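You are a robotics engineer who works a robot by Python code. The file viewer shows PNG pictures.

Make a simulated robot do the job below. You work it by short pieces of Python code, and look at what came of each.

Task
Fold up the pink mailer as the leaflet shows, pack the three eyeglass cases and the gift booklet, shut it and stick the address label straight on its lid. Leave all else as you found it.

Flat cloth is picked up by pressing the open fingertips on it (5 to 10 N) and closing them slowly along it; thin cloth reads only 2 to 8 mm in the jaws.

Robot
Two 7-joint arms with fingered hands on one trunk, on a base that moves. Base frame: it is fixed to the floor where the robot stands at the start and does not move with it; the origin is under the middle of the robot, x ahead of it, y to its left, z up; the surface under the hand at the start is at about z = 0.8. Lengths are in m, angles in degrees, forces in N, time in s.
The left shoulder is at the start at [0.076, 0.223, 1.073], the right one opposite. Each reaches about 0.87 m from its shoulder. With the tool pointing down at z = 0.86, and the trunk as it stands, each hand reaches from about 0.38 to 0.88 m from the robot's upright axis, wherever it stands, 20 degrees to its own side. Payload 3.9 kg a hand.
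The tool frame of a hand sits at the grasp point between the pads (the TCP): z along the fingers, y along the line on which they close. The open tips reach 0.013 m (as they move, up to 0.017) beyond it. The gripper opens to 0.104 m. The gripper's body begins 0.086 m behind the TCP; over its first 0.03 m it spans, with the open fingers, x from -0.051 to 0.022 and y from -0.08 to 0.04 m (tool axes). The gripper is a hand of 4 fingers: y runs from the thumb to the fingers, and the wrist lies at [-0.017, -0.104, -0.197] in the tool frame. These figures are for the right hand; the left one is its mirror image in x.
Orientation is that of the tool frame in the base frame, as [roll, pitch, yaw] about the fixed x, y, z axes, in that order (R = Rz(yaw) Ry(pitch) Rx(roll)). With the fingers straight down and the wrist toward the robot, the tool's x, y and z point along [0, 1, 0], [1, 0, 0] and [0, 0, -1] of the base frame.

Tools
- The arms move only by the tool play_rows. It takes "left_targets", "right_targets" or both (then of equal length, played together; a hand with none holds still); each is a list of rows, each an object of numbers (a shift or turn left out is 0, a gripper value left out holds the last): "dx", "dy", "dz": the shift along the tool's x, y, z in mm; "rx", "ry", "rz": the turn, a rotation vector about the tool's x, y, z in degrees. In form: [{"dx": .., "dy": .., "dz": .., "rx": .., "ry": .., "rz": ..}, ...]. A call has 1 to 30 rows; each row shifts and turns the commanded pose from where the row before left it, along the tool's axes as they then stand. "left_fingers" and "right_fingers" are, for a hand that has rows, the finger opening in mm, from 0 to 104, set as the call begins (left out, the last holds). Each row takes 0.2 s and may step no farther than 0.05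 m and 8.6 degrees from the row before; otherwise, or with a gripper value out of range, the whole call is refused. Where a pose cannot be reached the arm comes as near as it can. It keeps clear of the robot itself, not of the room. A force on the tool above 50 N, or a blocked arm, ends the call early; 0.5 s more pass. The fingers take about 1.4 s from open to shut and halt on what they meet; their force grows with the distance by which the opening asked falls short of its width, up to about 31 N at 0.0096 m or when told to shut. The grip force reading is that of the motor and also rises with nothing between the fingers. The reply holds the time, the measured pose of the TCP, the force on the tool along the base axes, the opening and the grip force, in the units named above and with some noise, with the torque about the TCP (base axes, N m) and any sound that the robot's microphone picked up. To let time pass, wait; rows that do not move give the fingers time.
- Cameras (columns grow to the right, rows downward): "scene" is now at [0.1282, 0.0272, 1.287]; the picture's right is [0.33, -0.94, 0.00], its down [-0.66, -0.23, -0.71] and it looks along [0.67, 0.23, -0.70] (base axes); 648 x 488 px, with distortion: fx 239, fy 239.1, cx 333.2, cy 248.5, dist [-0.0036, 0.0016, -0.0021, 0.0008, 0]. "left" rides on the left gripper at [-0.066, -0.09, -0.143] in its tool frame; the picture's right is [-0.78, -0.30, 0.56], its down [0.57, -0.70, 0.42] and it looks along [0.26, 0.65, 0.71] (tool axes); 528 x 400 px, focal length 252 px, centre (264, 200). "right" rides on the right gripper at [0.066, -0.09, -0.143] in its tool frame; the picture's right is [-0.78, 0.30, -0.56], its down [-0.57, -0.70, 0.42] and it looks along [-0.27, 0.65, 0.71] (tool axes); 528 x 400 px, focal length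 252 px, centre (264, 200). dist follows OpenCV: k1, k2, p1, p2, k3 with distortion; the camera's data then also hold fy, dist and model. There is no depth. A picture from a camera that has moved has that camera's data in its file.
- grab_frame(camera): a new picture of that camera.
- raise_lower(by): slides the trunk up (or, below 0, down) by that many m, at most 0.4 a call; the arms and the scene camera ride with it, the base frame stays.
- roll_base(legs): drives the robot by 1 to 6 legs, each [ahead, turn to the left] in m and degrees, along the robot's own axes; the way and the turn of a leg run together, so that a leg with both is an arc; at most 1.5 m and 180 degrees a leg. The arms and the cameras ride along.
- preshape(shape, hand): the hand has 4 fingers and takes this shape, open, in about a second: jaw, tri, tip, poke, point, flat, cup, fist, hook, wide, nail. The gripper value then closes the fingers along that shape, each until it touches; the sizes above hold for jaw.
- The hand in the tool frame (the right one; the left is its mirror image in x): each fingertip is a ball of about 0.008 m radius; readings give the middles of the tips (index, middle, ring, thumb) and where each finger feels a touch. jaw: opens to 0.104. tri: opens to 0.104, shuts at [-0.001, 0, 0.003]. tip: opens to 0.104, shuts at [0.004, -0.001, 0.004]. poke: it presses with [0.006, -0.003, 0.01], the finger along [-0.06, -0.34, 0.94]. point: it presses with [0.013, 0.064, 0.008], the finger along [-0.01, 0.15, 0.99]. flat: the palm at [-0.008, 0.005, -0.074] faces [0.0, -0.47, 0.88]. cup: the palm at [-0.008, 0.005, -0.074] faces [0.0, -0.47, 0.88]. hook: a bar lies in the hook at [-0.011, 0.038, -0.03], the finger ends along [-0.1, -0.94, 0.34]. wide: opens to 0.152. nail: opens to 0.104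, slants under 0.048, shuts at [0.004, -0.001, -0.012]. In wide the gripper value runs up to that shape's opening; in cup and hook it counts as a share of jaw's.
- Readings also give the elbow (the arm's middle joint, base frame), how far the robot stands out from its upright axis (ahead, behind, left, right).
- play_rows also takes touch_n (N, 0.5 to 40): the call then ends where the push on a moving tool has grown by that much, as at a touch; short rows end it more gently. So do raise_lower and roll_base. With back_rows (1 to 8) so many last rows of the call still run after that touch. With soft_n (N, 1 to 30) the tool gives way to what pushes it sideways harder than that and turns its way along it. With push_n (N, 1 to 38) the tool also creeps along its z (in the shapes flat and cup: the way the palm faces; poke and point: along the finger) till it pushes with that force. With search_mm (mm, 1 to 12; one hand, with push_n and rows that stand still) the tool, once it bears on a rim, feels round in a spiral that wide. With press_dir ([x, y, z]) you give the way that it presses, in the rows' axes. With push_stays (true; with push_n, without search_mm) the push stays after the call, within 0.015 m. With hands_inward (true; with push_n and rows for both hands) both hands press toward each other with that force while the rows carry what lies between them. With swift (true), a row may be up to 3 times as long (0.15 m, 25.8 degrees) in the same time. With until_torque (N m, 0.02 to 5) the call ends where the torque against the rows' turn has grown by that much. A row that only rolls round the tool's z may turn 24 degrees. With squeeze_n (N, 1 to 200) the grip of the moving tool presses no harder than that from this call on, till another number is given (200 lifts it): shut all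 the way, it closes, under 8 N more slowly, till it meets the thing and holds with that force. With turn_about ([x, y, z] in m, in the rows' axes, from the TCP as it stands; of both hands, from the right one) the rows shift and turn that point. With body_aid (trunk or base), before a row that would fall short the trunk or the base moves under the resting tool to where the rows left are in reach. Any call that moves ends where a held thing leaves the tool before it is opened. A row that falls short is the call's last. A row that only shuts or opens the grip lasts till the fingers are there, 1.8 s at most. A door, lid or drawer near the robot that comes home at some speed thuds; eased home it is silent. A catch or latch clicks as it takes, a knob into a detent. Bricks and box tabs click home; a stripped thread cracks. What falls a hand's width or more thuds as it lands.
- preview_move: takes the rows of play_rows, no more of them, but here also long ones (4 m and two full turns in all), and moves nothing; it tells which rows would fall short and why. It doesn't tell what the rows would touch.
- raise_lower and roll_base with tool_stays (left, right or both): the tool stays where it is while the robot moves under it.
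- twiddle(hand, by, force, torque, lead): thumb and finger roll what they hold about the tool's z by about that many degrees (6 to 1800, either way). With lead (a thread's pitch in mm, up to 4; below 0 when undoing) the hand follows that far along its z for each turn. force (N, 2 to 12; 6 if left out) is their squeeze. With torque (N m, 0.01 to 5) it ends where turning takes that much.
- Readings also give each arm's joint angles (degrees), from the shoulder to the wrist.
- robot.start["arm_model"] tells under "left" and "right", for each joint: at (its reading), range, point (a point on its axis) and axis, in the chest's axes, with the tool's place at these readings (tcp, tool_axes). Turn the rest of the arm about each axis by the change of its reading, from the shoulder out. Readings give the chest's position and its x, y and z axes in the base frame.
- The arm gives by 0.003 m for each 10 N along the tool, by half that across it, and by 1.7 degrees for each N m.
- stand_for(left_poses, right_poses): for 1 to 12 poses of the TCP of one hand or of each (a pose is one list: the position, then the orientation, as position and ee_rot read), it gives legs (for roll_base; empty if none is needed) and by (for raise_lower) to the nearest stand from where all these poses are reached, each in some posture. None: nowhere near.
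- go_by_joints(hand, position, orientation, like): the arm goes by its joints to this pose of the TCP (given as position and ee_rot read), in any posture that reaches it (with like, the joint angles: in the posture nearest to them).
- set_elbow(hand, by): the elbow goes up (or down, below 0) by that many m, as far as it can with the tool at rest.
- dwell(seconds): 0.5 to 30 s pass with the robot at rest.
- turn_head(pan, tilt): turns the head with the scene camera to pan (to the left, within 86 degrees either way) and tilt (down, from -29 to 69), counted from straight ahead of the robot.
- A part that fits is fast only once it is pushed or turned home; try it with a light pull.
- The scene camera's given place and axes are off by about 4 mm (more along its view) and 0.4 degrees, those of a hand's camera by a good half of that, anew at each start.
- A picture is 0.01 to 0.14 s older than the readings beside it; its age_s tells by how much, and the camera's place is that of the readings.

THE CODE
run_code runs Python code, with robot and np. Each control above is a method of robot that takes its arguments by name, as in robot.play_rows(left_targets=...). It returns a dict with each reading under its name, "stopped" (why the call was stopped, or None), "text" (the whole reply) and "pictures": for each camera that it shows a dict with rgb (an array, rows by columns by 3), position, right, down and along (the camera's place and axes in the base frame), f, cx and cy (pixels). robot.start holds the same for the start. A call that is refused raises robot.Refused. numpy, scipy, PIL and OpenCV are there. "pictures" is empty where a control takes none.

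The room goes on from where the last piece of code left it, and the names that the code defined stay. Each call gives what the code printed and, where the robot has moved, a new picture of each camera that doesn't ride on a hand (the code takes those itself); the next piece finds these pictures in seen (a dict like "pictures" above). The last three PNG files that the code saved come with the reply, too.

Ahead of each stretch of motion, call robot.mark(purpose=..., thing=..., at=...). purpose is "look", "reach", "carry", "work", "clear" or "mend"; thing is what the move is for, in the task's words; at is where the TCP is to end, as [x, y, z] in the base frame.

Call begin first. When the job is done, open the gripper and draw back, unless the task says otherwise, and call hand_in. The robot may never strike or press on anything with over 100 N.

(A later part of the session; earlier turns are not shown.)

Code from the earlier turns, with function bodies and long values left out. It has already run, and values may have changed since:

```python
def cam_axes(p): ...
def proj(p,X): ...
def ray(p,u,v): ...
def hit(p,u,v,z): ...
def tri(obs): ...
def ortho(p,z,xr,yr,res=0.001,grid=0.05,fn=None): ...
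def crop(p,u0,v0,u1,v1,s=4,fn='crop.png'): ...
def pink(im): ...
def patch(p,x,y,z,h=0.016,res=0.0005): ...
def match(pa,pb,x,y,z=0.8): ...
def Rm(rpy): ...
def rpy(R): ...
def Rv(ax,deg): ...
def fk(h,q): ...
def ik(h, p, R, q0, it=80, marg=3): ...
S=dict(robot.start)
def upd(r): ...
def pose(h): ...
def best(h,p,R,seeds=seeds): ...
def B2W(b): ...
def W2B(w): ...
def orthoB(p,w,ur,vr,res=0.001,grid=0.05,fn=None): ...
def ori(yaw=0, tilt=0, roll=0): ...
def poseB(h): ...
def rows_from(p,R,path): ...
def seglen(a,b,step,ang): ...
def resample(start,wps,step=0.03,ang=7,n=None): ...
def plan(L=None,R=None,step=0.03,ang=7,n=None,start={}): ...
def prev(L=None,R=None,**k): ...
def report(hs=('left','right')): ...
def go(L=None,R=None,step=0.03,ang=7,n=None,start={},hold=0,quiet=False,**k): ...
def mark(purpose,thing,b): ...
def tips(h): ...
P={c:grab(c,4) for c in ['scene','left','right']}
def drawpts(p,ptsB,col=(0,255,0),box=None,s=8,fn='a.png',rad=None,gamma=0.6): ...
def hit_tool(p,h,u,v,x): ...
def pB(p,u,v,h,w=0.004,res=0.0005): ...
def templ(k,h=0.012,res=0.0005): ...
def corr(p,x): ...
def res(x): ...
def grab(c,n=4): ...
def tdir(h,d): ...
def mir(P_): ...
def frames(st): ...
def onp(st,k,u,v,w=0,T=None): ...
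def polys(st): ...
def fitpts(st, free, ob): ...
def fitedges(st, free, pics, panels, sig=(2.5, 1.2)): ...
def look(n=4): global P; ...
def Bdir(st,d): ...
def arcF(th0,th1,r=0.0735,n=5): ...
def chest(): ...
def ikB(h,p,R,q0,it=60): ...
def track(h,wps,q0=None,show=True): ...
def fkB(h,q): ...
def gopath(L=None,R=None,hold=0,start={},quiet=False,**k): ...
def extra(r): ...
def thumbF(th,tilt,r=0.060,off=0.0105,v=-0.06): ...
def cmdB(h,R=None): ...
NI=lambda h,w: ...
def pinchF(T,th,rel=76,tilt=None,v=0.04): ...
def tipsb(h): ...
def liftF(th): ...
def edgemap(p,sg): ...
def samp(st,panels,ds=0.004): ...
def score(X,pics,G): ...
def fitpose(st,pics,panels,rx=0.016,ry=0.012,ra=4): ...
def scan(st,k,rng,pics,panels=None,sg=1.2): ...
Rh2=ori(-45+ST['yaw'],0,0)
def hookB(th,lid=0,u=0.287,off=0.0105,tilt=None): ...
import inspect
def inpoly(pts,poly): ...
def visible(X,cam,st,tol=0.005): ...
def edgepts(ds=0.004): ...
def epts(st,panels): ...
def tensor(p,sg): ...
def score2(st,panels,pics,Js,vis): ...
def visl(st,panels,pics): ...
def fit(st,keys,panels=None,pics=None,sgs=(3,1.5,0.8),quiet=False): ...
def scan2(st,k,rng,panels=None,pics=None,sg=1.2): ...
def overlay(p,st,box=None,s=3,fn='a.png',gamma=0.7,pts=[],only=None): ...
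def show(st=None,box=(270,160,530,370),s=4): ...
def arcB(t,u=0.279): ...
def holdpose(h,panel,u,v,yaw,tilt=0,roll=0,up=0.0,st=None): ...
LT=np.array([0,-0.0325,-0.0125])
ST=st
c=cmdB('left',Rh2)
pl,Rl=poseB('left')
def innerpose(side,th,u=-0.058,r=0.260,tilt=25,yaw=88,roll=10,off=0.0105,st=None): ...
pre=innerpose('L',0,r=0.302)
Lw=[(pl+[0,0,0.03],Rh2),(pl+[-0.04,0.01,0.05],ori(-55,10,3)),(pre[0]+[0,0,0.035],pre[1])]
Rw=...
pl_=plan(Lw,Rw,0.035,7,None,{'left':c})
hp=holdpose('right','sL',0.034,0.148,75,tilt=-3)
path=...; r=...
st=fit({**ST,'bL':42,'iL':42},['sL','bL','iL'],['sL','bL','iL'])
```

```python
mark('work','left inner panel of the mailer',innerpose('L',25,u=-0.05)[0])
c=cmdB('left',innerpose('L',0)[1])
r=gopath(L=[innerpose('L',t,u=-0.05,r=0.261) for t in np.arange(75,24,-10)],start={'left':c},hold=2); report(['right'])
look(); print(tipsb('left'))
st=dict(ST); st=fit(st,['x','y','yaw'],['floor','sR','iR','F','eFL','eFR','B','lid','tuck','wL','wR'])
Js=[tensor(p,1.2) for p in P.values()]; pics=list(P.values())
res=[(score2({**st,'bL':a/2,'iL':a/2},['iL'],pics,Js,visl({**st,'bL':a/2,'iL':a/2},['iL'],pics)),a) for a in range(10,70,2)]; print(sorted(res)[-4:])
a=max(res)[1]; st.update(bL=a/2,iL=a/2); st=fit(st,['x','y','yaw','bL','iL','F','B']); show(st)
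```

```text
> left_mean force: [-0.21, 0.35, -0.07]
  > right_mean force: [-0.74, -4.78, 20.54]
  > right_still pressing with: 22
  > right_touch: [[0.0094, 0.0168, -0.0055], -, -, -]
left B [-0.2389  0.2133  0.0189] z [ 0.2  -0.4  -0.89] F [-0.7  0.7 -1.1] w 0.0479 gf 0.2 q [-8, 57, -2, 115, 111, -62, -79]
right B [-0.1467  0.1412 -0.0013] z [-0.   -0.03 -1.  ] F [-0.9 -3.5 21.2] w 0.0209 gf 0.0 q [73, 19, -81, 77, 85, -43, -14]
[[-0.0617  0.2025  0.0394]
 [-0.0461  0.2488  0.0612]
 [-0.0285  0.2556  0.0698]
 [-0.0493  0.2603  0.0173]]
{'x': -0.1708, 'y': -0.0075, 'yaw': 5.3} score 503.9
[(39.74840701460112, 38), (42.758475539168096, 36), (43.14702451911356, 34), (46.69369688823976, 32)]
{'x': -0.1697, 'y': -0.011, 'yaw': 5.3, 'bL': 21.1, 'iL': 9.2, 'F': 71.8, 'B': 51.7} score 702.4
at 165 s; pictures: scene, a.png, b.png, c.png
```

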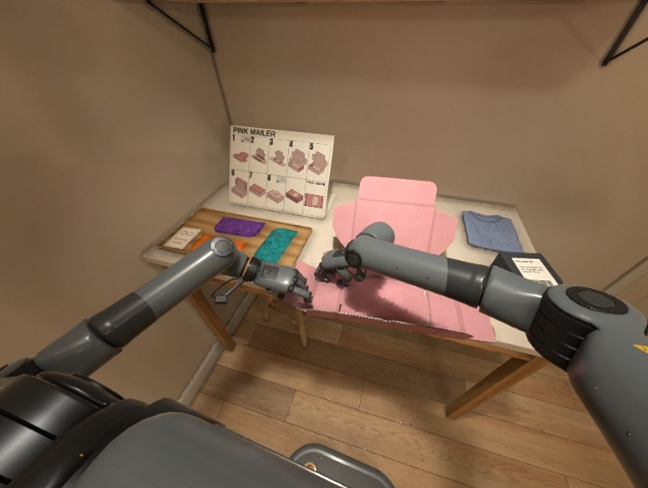

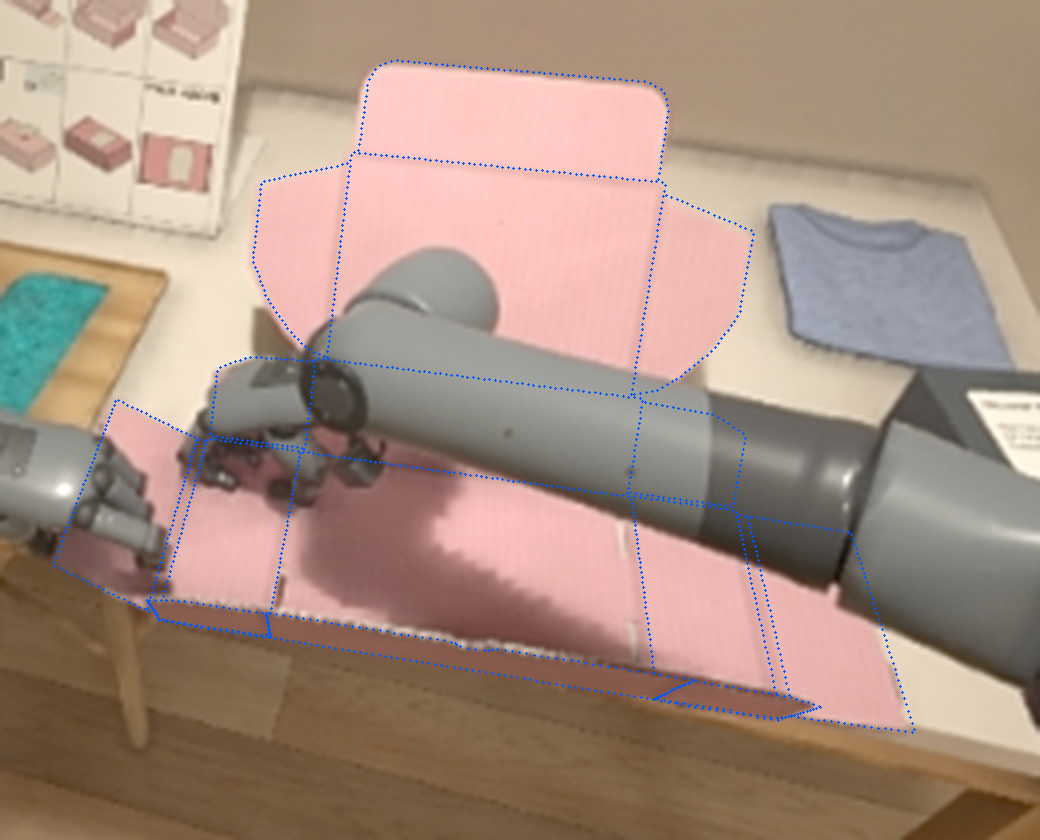

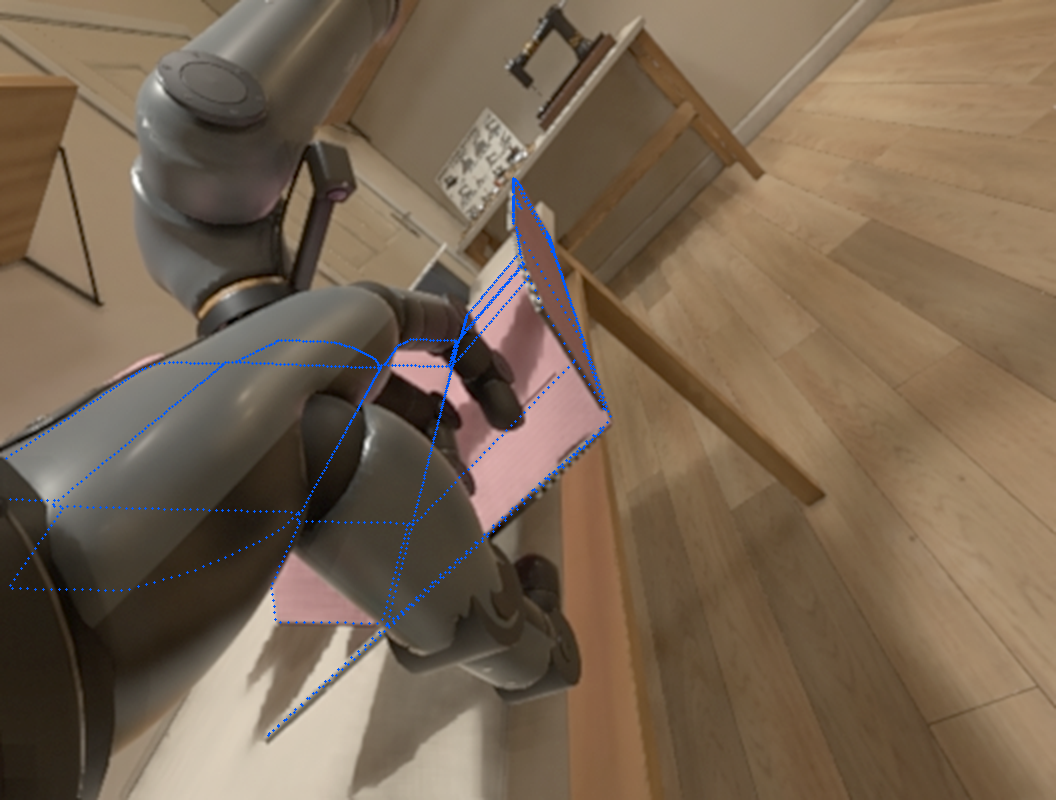

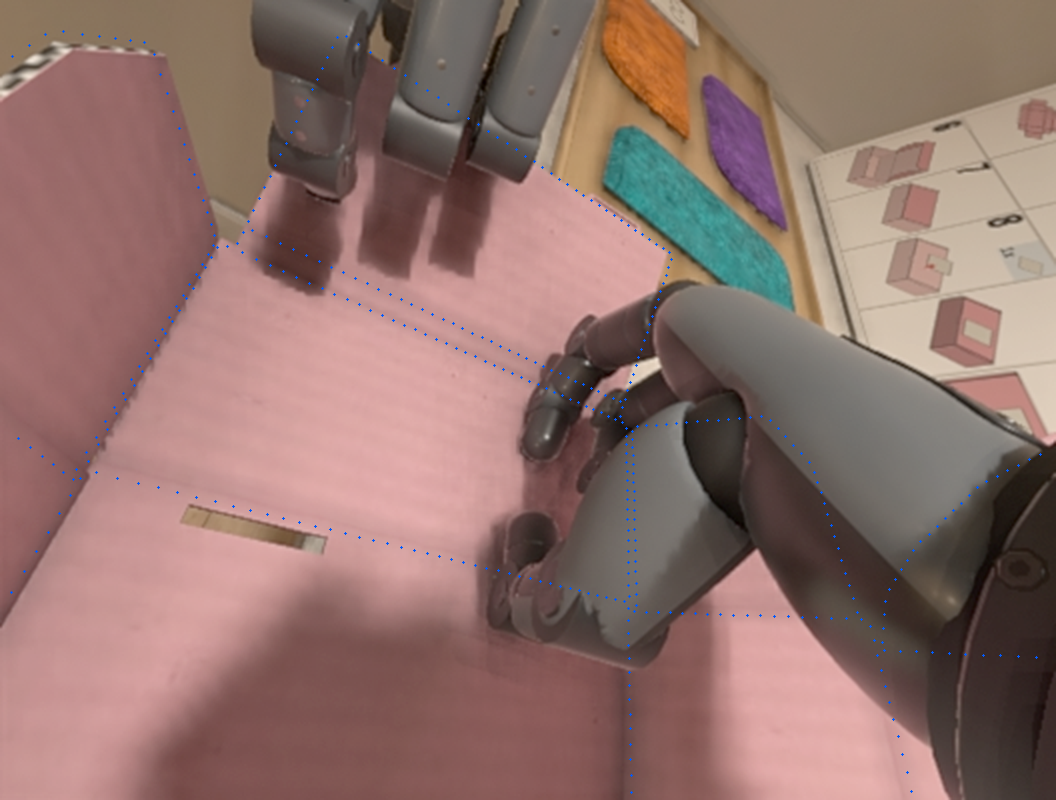

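```python
ST.update(x=-0.170,y=-0.0095,yaw=5.3,bL=15,iL=15,F=73,B=53)
hp2=holdpose('right','floor',0.005,-0.065,60)
mark('reach','floor of the mailer',hp2[0])
c=cmdB('right',hp[1]); pr,_=poseB('right')
Rw=[(pr+[0,-0.003,0.025],hp[1]),(pr+[-0.005,-0.06,0.04],hp[1]),(hp2[0]+[0,0.03,0.035],hp2[1]),(hp2[0]+[0,0,0.012],hp2[1]),(hp2[0]+[0,0,0.002],hp2[1])]
Lw=[innerpose('L',24,u=-0.048,r=0.266),innerpose('L',25,u=-0.015,r=0.267)]
pl_=plan(Lw,Rw,0.022,7,None,{'right':c})
r=upd(robot.play_rows(left_targets=pl_['left_targets'][:2],right_targets=pl_['right_targets'][:2])); print(r['stopped'])
r=upd(robot.play_rows(left_targets=pl_['left_targets'][2:],right_targets=pl_['right_targets'][2:],right_fingers=44)); print(r['stopped']); extra(r); report()
mark('work','hold the floor of the mailer down',hp2[0])
r=upd(robot.play_rows(right_targets=[{}]*4,push_n=22,press_dir=tdir('right',[0,0,-1]),push_stays=True)); extra(r); report()
look(); st=fit(ST,['x','y','yaw','bL','F','B']); show(st); print(tipsb('left'),tipsb('right'))
```

```text
None
None
  > right_touch: [[0.0135, 0.0233, -0.0044], -, -, [0.0059, -0.0258, -0.0044]]
left B [-0.2068  0.2181  0.0226] z [ 0.21 -0.39 -0.9 ] F [-0.3 -0.3  0.3] w 0.0479 gf 0.2 q [-2, 56, -4, 110, 110, -63, -78]
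right B [-0.1536 -0.0762 -0.0022] z [ 0.    0.01 -1.  ] F [-0.7  1.6  4.2] w 0.044 gf 0.0 q [61, 56, -79, 106, 80, -36, -9]
  > left_mean force: [-0.09, 0.06, 0.19]
  > right_mean force: [-1.65, -1.65, 15.46]
  > right_still pressing with: 22
  > right_touch: [[0.0141, 0.0237, -0.0056], -, -, [0.0051, -0.0258, -0.0053]]
left B [-0.209   0.2184  0.0232] z [ 0.21 -0.39 -0.89] F [ 0.1 -0.9  0.2] w 0.0479 gf 0.1 q [-2, 56, -4, 110, 110, -63, -78]
right B [-0.1543 -0.0784 -0.0015] z [ 0.01  0.   -1.  ] F [-1.4 -2.8 22.4] w 0.0446 gf 0.1 q [61, 56, -79, 105, 80, -36, -10]
{'x': -0.1697, 'y': -0.0066, 'yaw': 5.4, 'bL': 17.8, 'F': 73.5, 'B': 53.6} score 963.8
[[-0.0308  0.2067  0.0436]
 [-0.0152  0.2529  0.0655]
 [ 0.0024  0.2597  0.0742]
 [-0.0181  0.2644  0.0216]] [[ 0.0149 -0.0406  0.012 ]
 [ 0.018  -0.0786  0.044 ]
 [ 0.0315 -0.0903  0.0526]
 [-0.0061 -0.095   0.0129]]
at 171 s; pictures: scene, a.png, b.png, c.png
```

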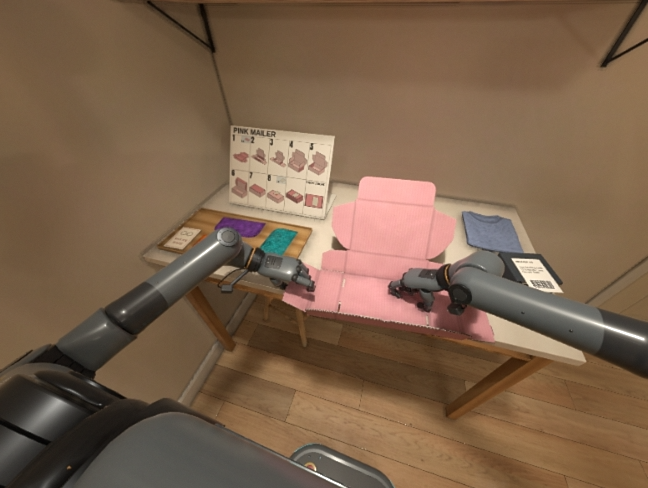

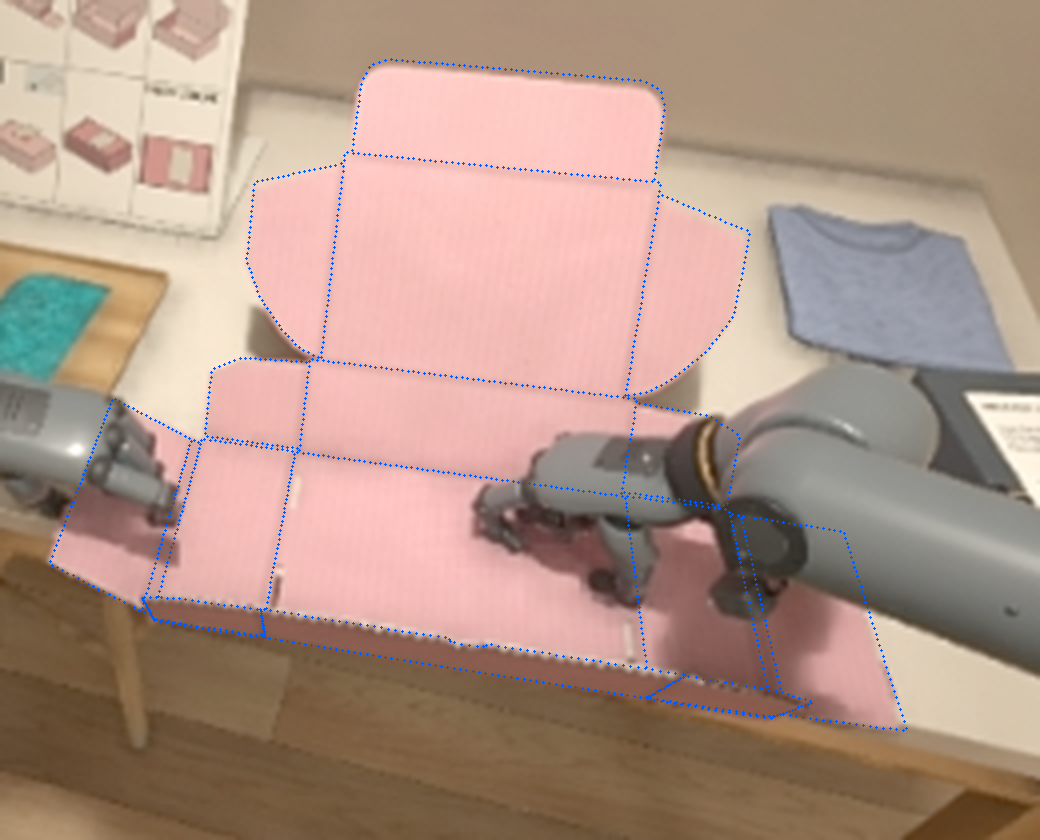

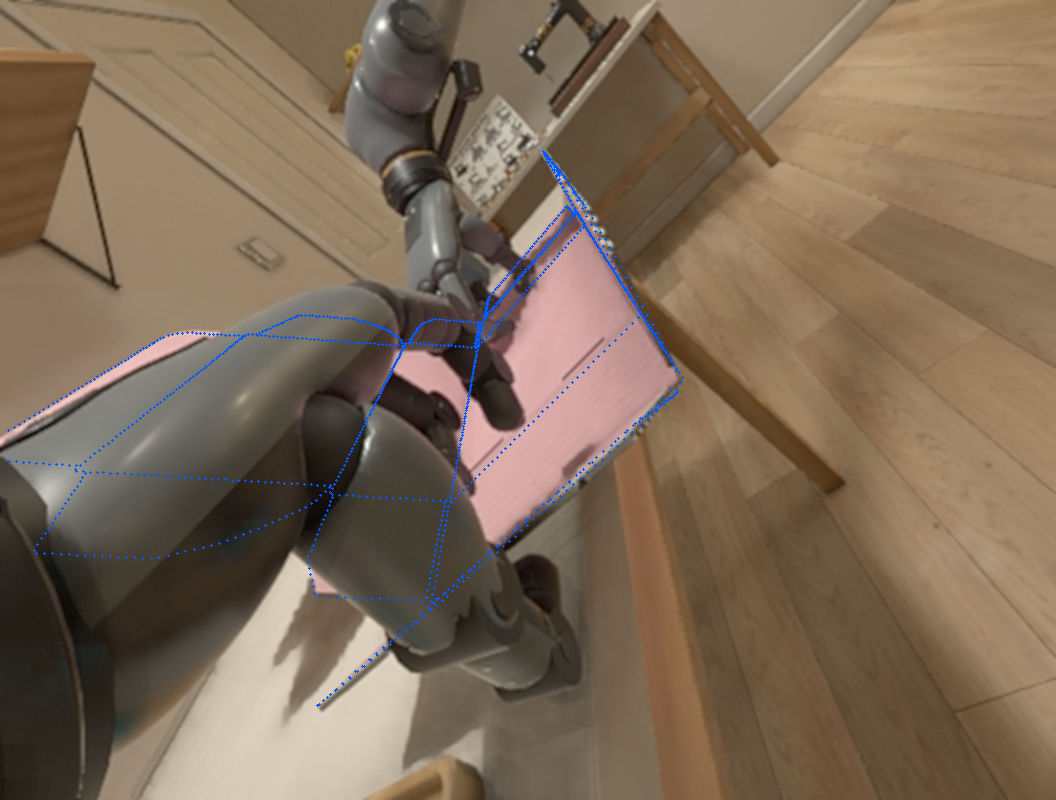

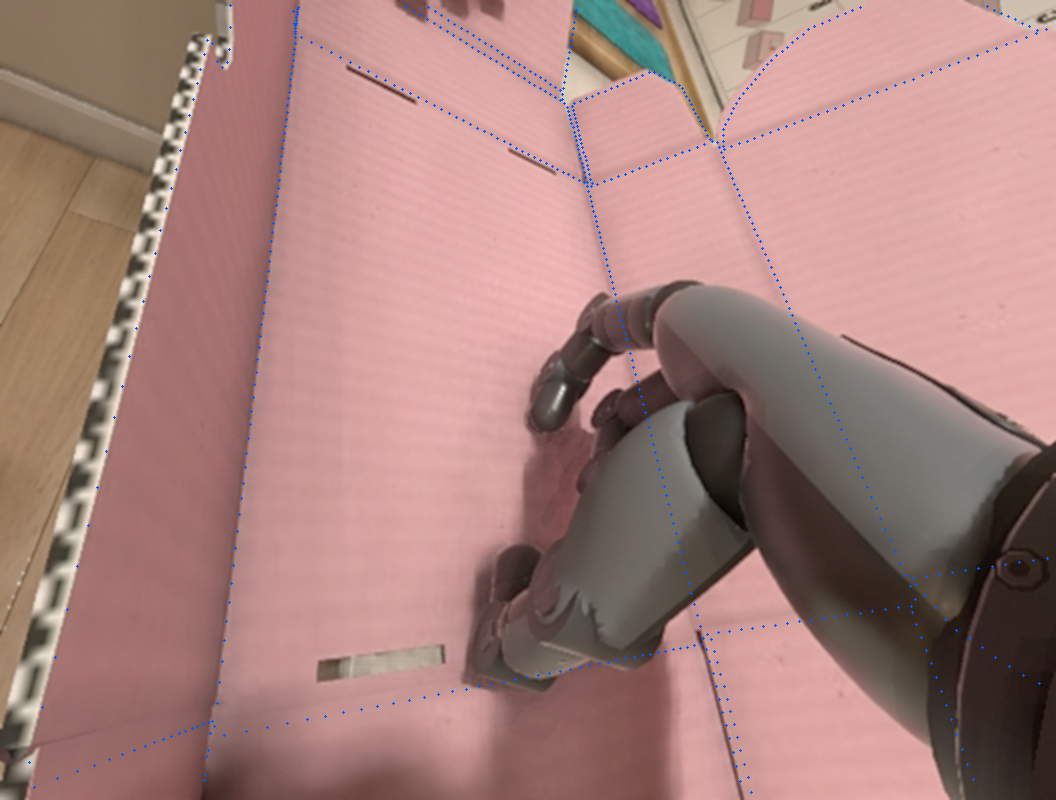

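```python
ST.update(x=-0.1698,y=-0.008,yaw=5.4)
def roll2(side,t,u=-0.015):
    f=(t-30)/150
    return innerpose(side,t,u=u,r=0.265-0.020*f,tilt=25-15*f,roll=10*(1-f))
mark('work','left inner panel of the mailer',roll2('L',110)[0])
r=gopath(L=[roll2('L',t) for t in np.arange(33,111,7)],hold=1); report(['right'])
look(); print(tipsb('left'))
st=fit({**ST,'bL':52,'iL':52,'sL':4},['sL','bL','iL'],['sL','bL','iL']); show(st)
```

```text
> left_touch: [-, -, -, [0.0052, -0.0269, -0.0045]]
  > right_still pressing with: 22
  > right_touch: [[0.0144, 0.0234, -0.0039], -, -, [0.0061, -0.0257, -0.0055]]
left B [-0.1941  0.1506  0.0569] z [ 0.12 -0.28 -0.95] F [0.2 2.2 0.4] w 0.0486 gf 0.1 q [10, 58, -16, 117, 98, -60, -53]
right B [-0.1533 -0.0763 -0.0012] z [ 0.    0.01 -1.  ] F [-2.6 -2.4 22.7] w 0.0434 gf 0.1 q [61, 56, -78, 105, 81, -36, -10]
[[-0.0196  0.1336  0.0753]
 [-0.0027  0.1772  0.1012]
 [ 0.0156  0.1835  0.1089]
 [-0.0105  0.1957  0.0598]]
{'sL': 2.1, 'bL': 53.8, 'iL': 53.7} score 115.0
at 173 s; pictures: scene, a.png, b.png, c.png
```

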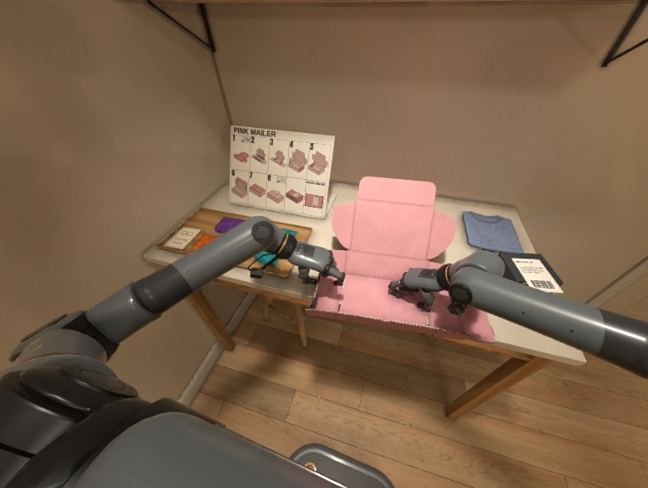

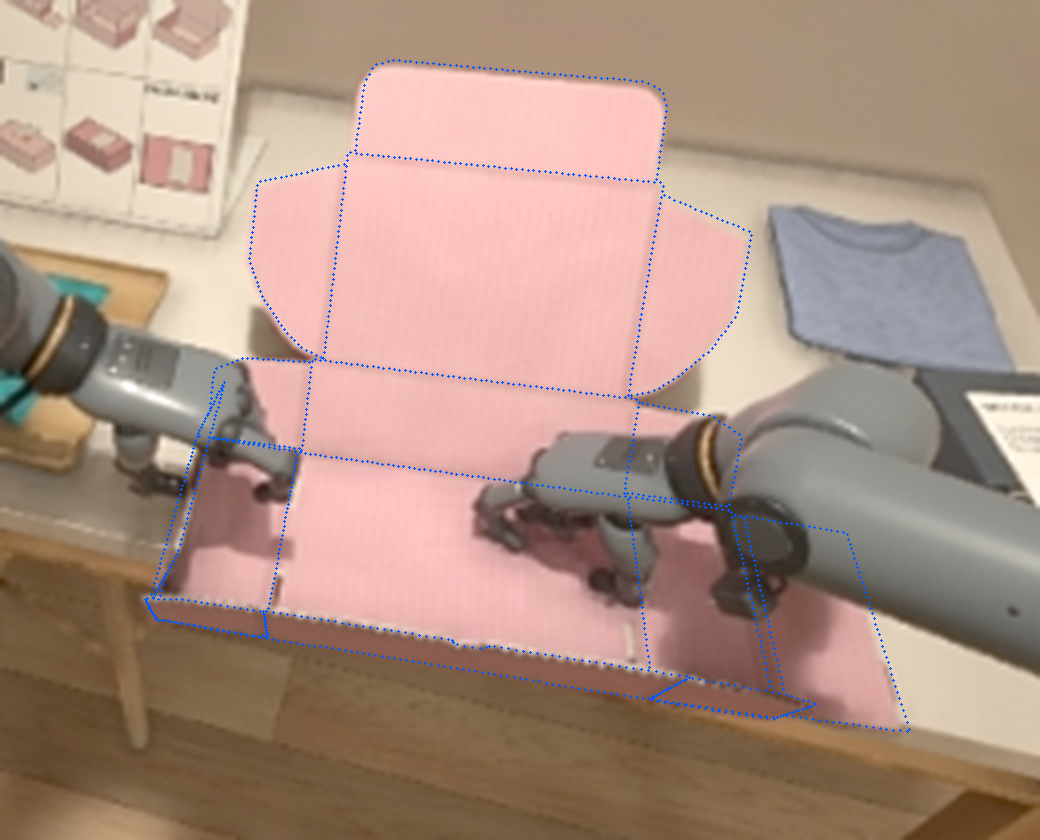

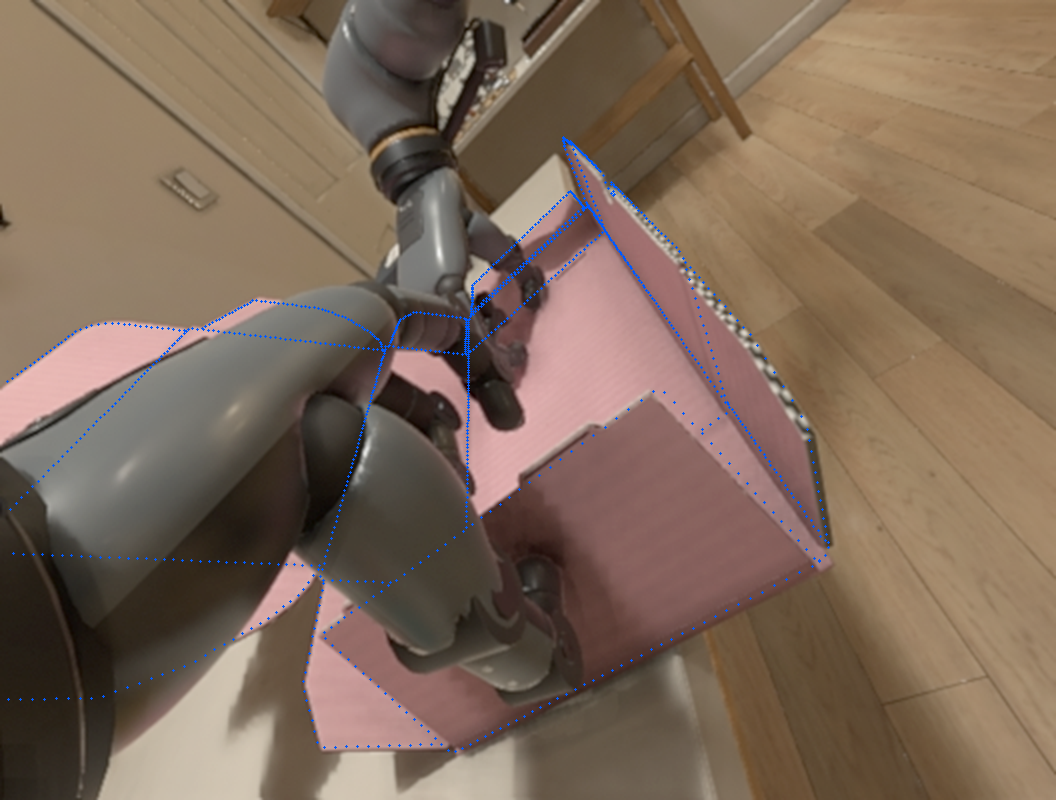

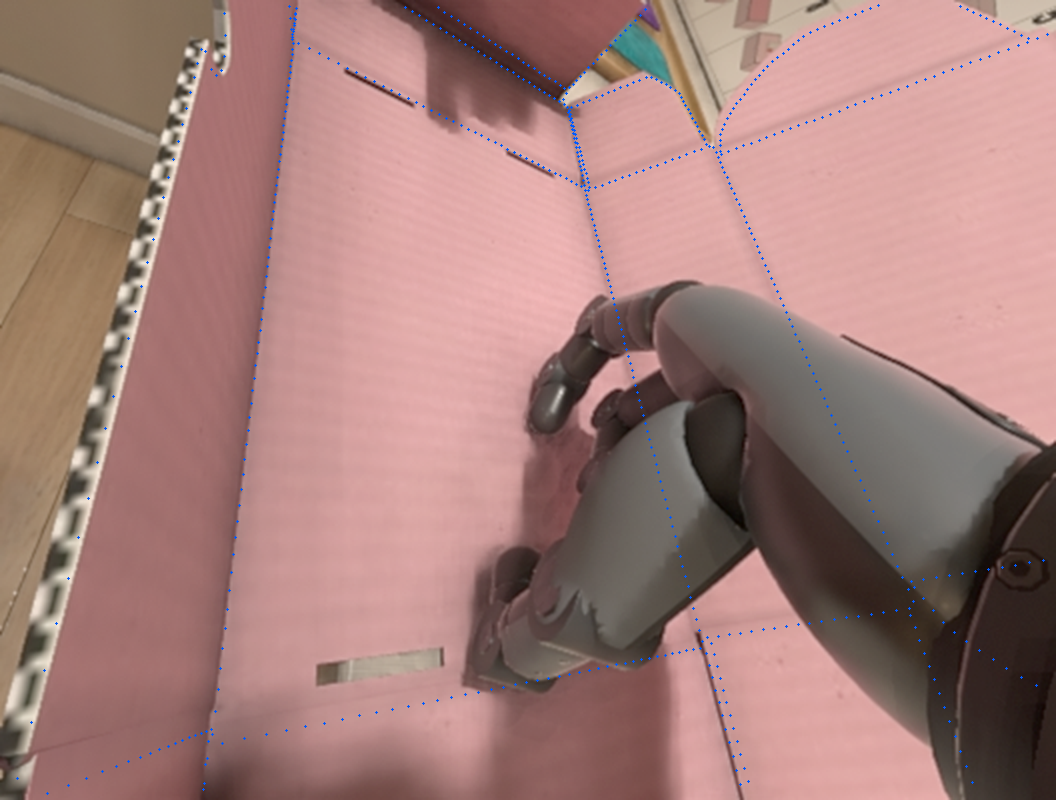

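```python
mark('work','left inner panel of the mailer',roll2('L',180)[0])
r=gopath(L=[roll2('L',t) for t in list(np.arange(118,175,8))+[178,181]],hold=1)
look(); overlay(P['left'],{**ST,'bL':90,'iL':90},None,2,'d.png'); print(tipsb('left'))
mark('clear','left inner panel of the mailer',roll2('L',70)[0])
r=gopath(L=[roll2('L',t) for t in np.arange(170,69,-12.5)],hold=1)
look()
def scanD(st,side,rng):
    pics=list(P.values()); Js=[tensor(p,1.2) for p in pics]; res=[]
    for a in rng:
        s2={**st,'b'+side:a/2,'i'+side:a/2}; res.append((round(score2(s2,['i'+side],pics,Js,visl(s2,['i'+side],pics)),1),a))
    print(sorted(res)[-4:]); a=max(res)[1]; return {**st,'b'+side:a/2,'i'+side:a/2}
st=scanD(ST,'L',range(50,120,2)); st=fit(st,['x','y','yaw','sL','bL','iL']); overlay(P['left'],st,None,2,'b.png'); overlay(P['scene'],st,(270,160,530,370),4,'a.png')
```

```text
> left_touch: [-, -, -, [-0.006, -0.0274, -0.004]]
  > right_still pressing with: 22
  > right_touch: [[0.0142, 0.0239, -0.0041], -, -, [0.006, -0.0264, -0.0043]]
left B [-0.1975  0.1112  0.0134] z [ 0.02 -0.17 -0.99] F [-0.4  0.3  4.1] w 0.0478 gf 0.1 q [18, 53, -28, 114, 87, -61, -44]
[[-0.0254  0.0925  0.0292]
 [-0.0059  0.1325  0.0588]
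 [ 0.013   0.1377  0.0657]
 [-0.0184  0.1552  0.0208]]
  > right_still pressing with: 22
  > right_touch: [[0.0135, 0.0236, -0.0037], -, -, [0.0052, -0.0253, -0.0052]]
left B [-0.2004  0.1891  0.0498] z [ 0.16 -0.35 -0.92] F [-0.3 -0.   0.4] w 0.0478 gf 0.1 q [3, 59, -8, 114, 106, -61, -66]
[(31.8, 74), (32.1, 82), (33.4, 76), (33.8, 80)]
{'x': -0.1698, 'y': -0.0058, 'yaw': 5.5, 'sL': 1.7, 'bL': 40.2, 'iL': 39.8} score 878.2
at 179 s; pictures: scene, d.png, b.png, a.png
```

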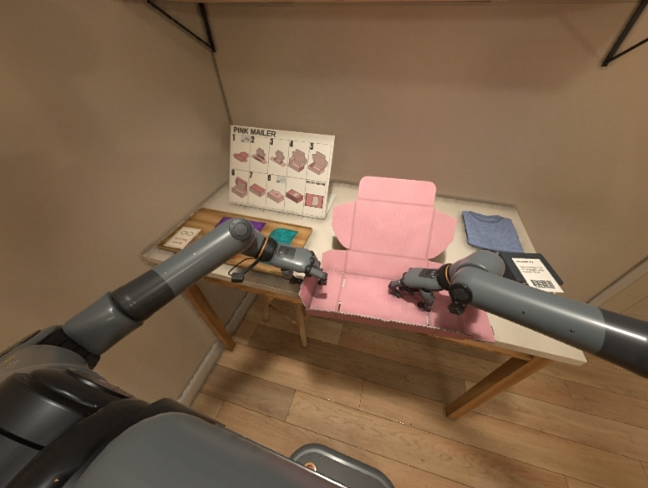

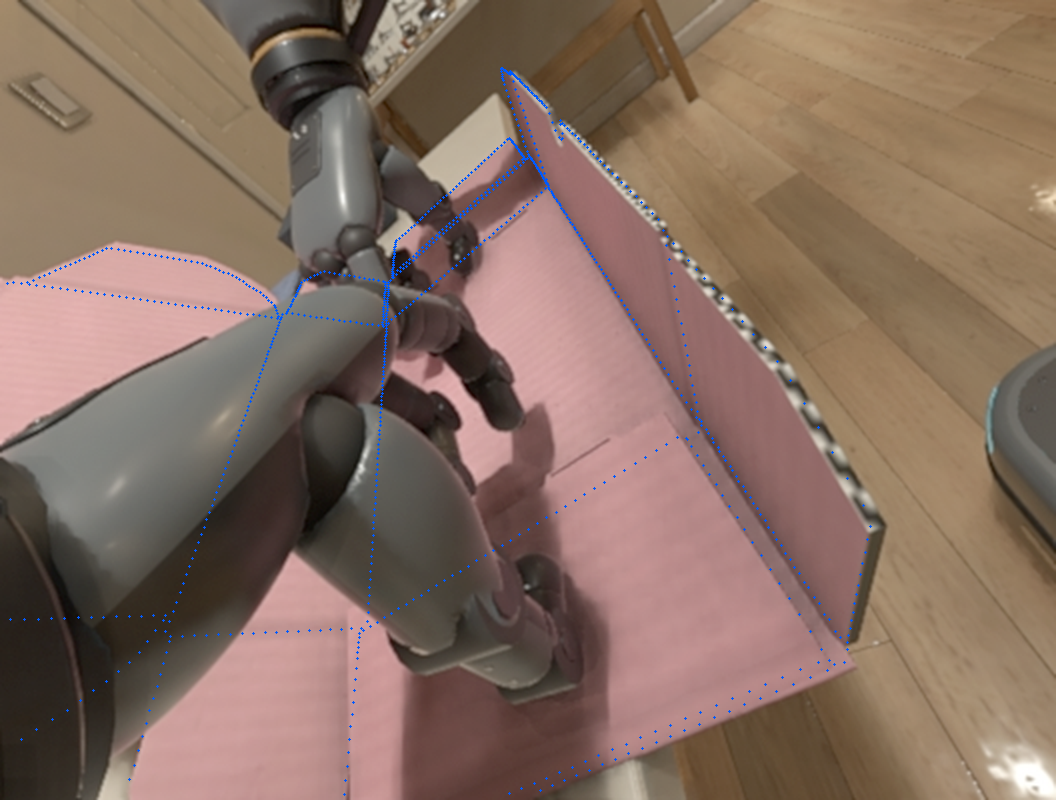

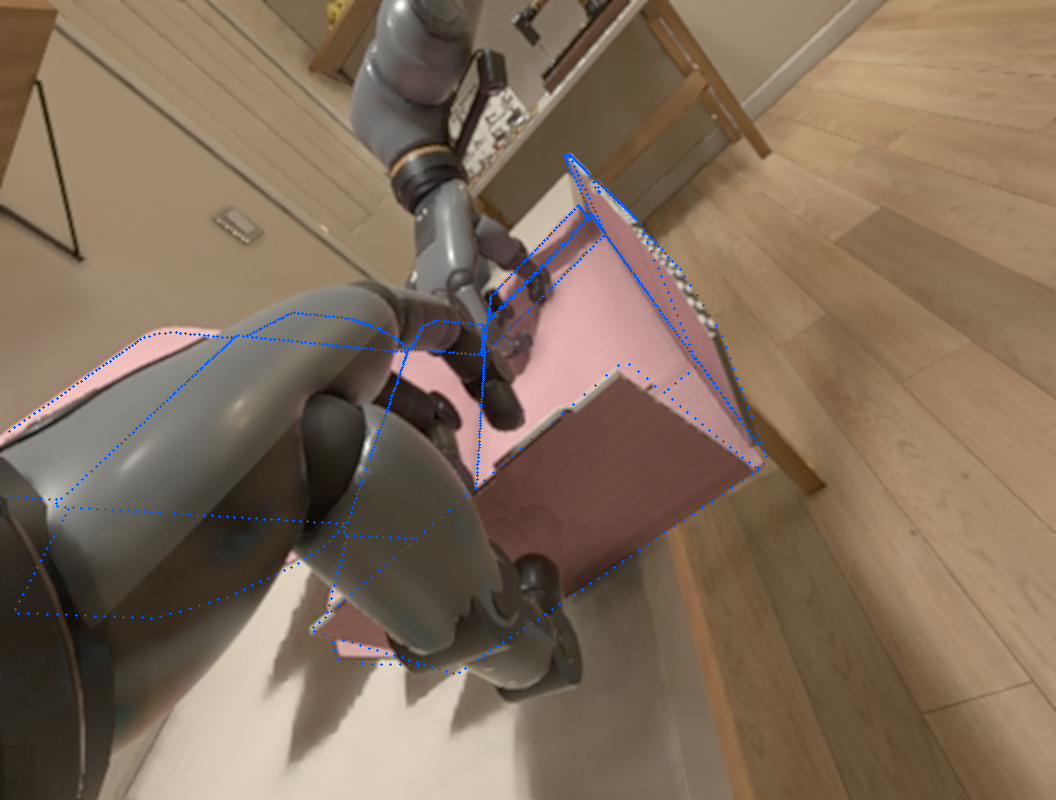

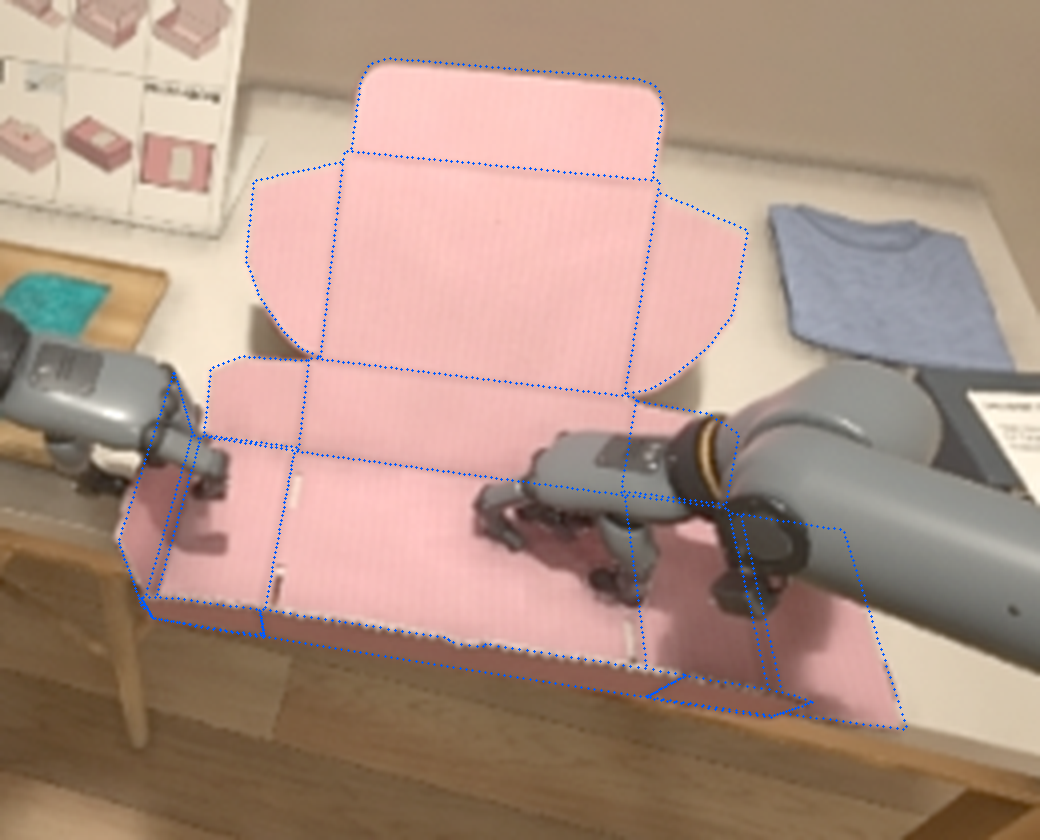

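```python
ST=st; ST.update(sL=0,y=-0.007)
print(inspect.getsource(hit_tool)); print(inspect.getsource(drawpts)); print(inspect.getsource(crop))
print(S['right_fingertips'],S['left_fingertips'])
crop(P['scene'],(385,260,470,325),12,'a.png'); crop(P['scene'],(270,245,335,295),14,'b.png'); crop(P['left'],(160,50,300,210),6,'c.png')
```

```text
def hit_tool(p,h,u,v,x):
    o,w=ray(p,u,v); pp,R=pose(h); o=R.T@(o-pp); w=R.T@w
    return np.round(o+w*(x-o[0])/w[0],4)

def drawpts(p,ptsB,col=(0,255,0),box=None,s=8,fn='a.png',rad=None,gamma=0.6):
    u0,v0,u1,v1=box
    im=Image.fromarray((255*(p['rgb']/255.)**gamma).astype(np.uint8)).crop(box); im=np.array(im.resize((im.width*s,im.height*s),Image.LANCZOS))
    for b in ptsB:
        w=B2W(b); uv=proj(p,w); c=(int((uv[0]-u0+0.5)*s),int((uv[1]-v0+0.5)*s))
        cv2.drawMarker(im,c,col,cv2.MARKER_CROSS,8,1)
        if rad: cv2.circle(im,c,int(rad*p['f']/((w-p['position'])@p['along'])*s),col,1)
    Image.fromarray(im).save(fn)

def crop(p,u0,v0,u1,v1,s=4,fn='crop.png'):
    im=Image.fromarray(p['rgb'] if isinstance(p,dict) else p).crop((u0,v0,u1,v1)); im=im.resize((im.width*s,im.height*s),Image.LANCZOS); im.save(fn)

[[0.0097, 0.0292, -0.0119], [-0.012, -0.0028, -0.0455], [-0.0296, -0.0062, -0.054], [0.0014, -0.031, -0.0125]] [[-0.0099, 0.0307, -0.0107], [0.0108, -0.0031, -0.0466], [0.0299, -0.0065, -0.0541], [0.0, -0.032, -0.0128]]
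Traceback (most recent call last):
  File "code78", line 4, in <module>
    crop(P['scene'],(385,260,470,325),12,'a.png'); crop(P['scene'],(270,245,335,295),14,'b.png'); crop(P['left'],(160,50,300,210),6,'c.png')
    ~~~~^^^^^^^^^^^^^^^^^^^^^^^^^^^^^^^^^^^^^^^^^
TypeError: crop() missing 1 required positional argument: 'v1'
at 179 s; pictures: none, as the robot has not moved
```

```python
print([hit_tool(P['right'],'right',u/2,v/2,x).tolist() for u,v,x in [(548,412,.0097),(572,362,.010),(603,322,.011),(680,315,.011),(513,572,0),(495,645,0),(545,660,0),(620,600,0)]])
SK={'nail':dict(index=[(0.010,0.030,-0.012),(0.011,0.047,-0.022),(0.012,0.055,-0.046),(0.012,0.025,-0.082)],thumb=[(0,-0.032,-0.0125),(0,-0.054,-0.025),(0,-0.056,-0.055),(0,-0.04,-0.09)],
 middle=[(-0.011,-0.003,-0.046),(-0.011,0.012,-0.035),(-0.011,0.035,-0.04),(-0.011,0.025,-0.082)],ring=[(-0.03,-0.006,-0.054),(-0.032,0.01,-0.042),(-0.033,0.033,-0.044),(-0.033,0.02,-0.085)])}
def skel(h,sk,pose_=None):
    p,R=pose_ or poseB(h); m=np.array([1 if h=='right' else -1,1,1])
    return {k:p+(np.array(v)*m)@R.T for k,v in sk.items()}
pts=np.vstack([np.vstack(list(skel(h,SK['nail']).values())) for h in ('left','right')])
drawpts(P['scene'],pts,box=(380,260,470,325),s=12,fn='a.png',rad=0.009); drawpts(P['scene'],pts,box=(270,245,335,295),s=14,fn='b.png',rad=0.009); drawpts(P['right'],pts,box=(200,0,528,400),s=3,fn='c.png',rad=0.009)
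```

```text
[[0.0097, 0.0318, -0.0094], [0.01, 0.0562, -0.0148], [0.011, 0.067, -0.0313], [0.011, 0.0317, -0.0748], [0.0, -0.0274, -0.0056], [0.0, -0.05, -0.0097], [0.0, -0.0553, -0.036], [0.0, -0.0441, -0.0583]]
at 179 s; pictures: a.png, b.png, c.png
```

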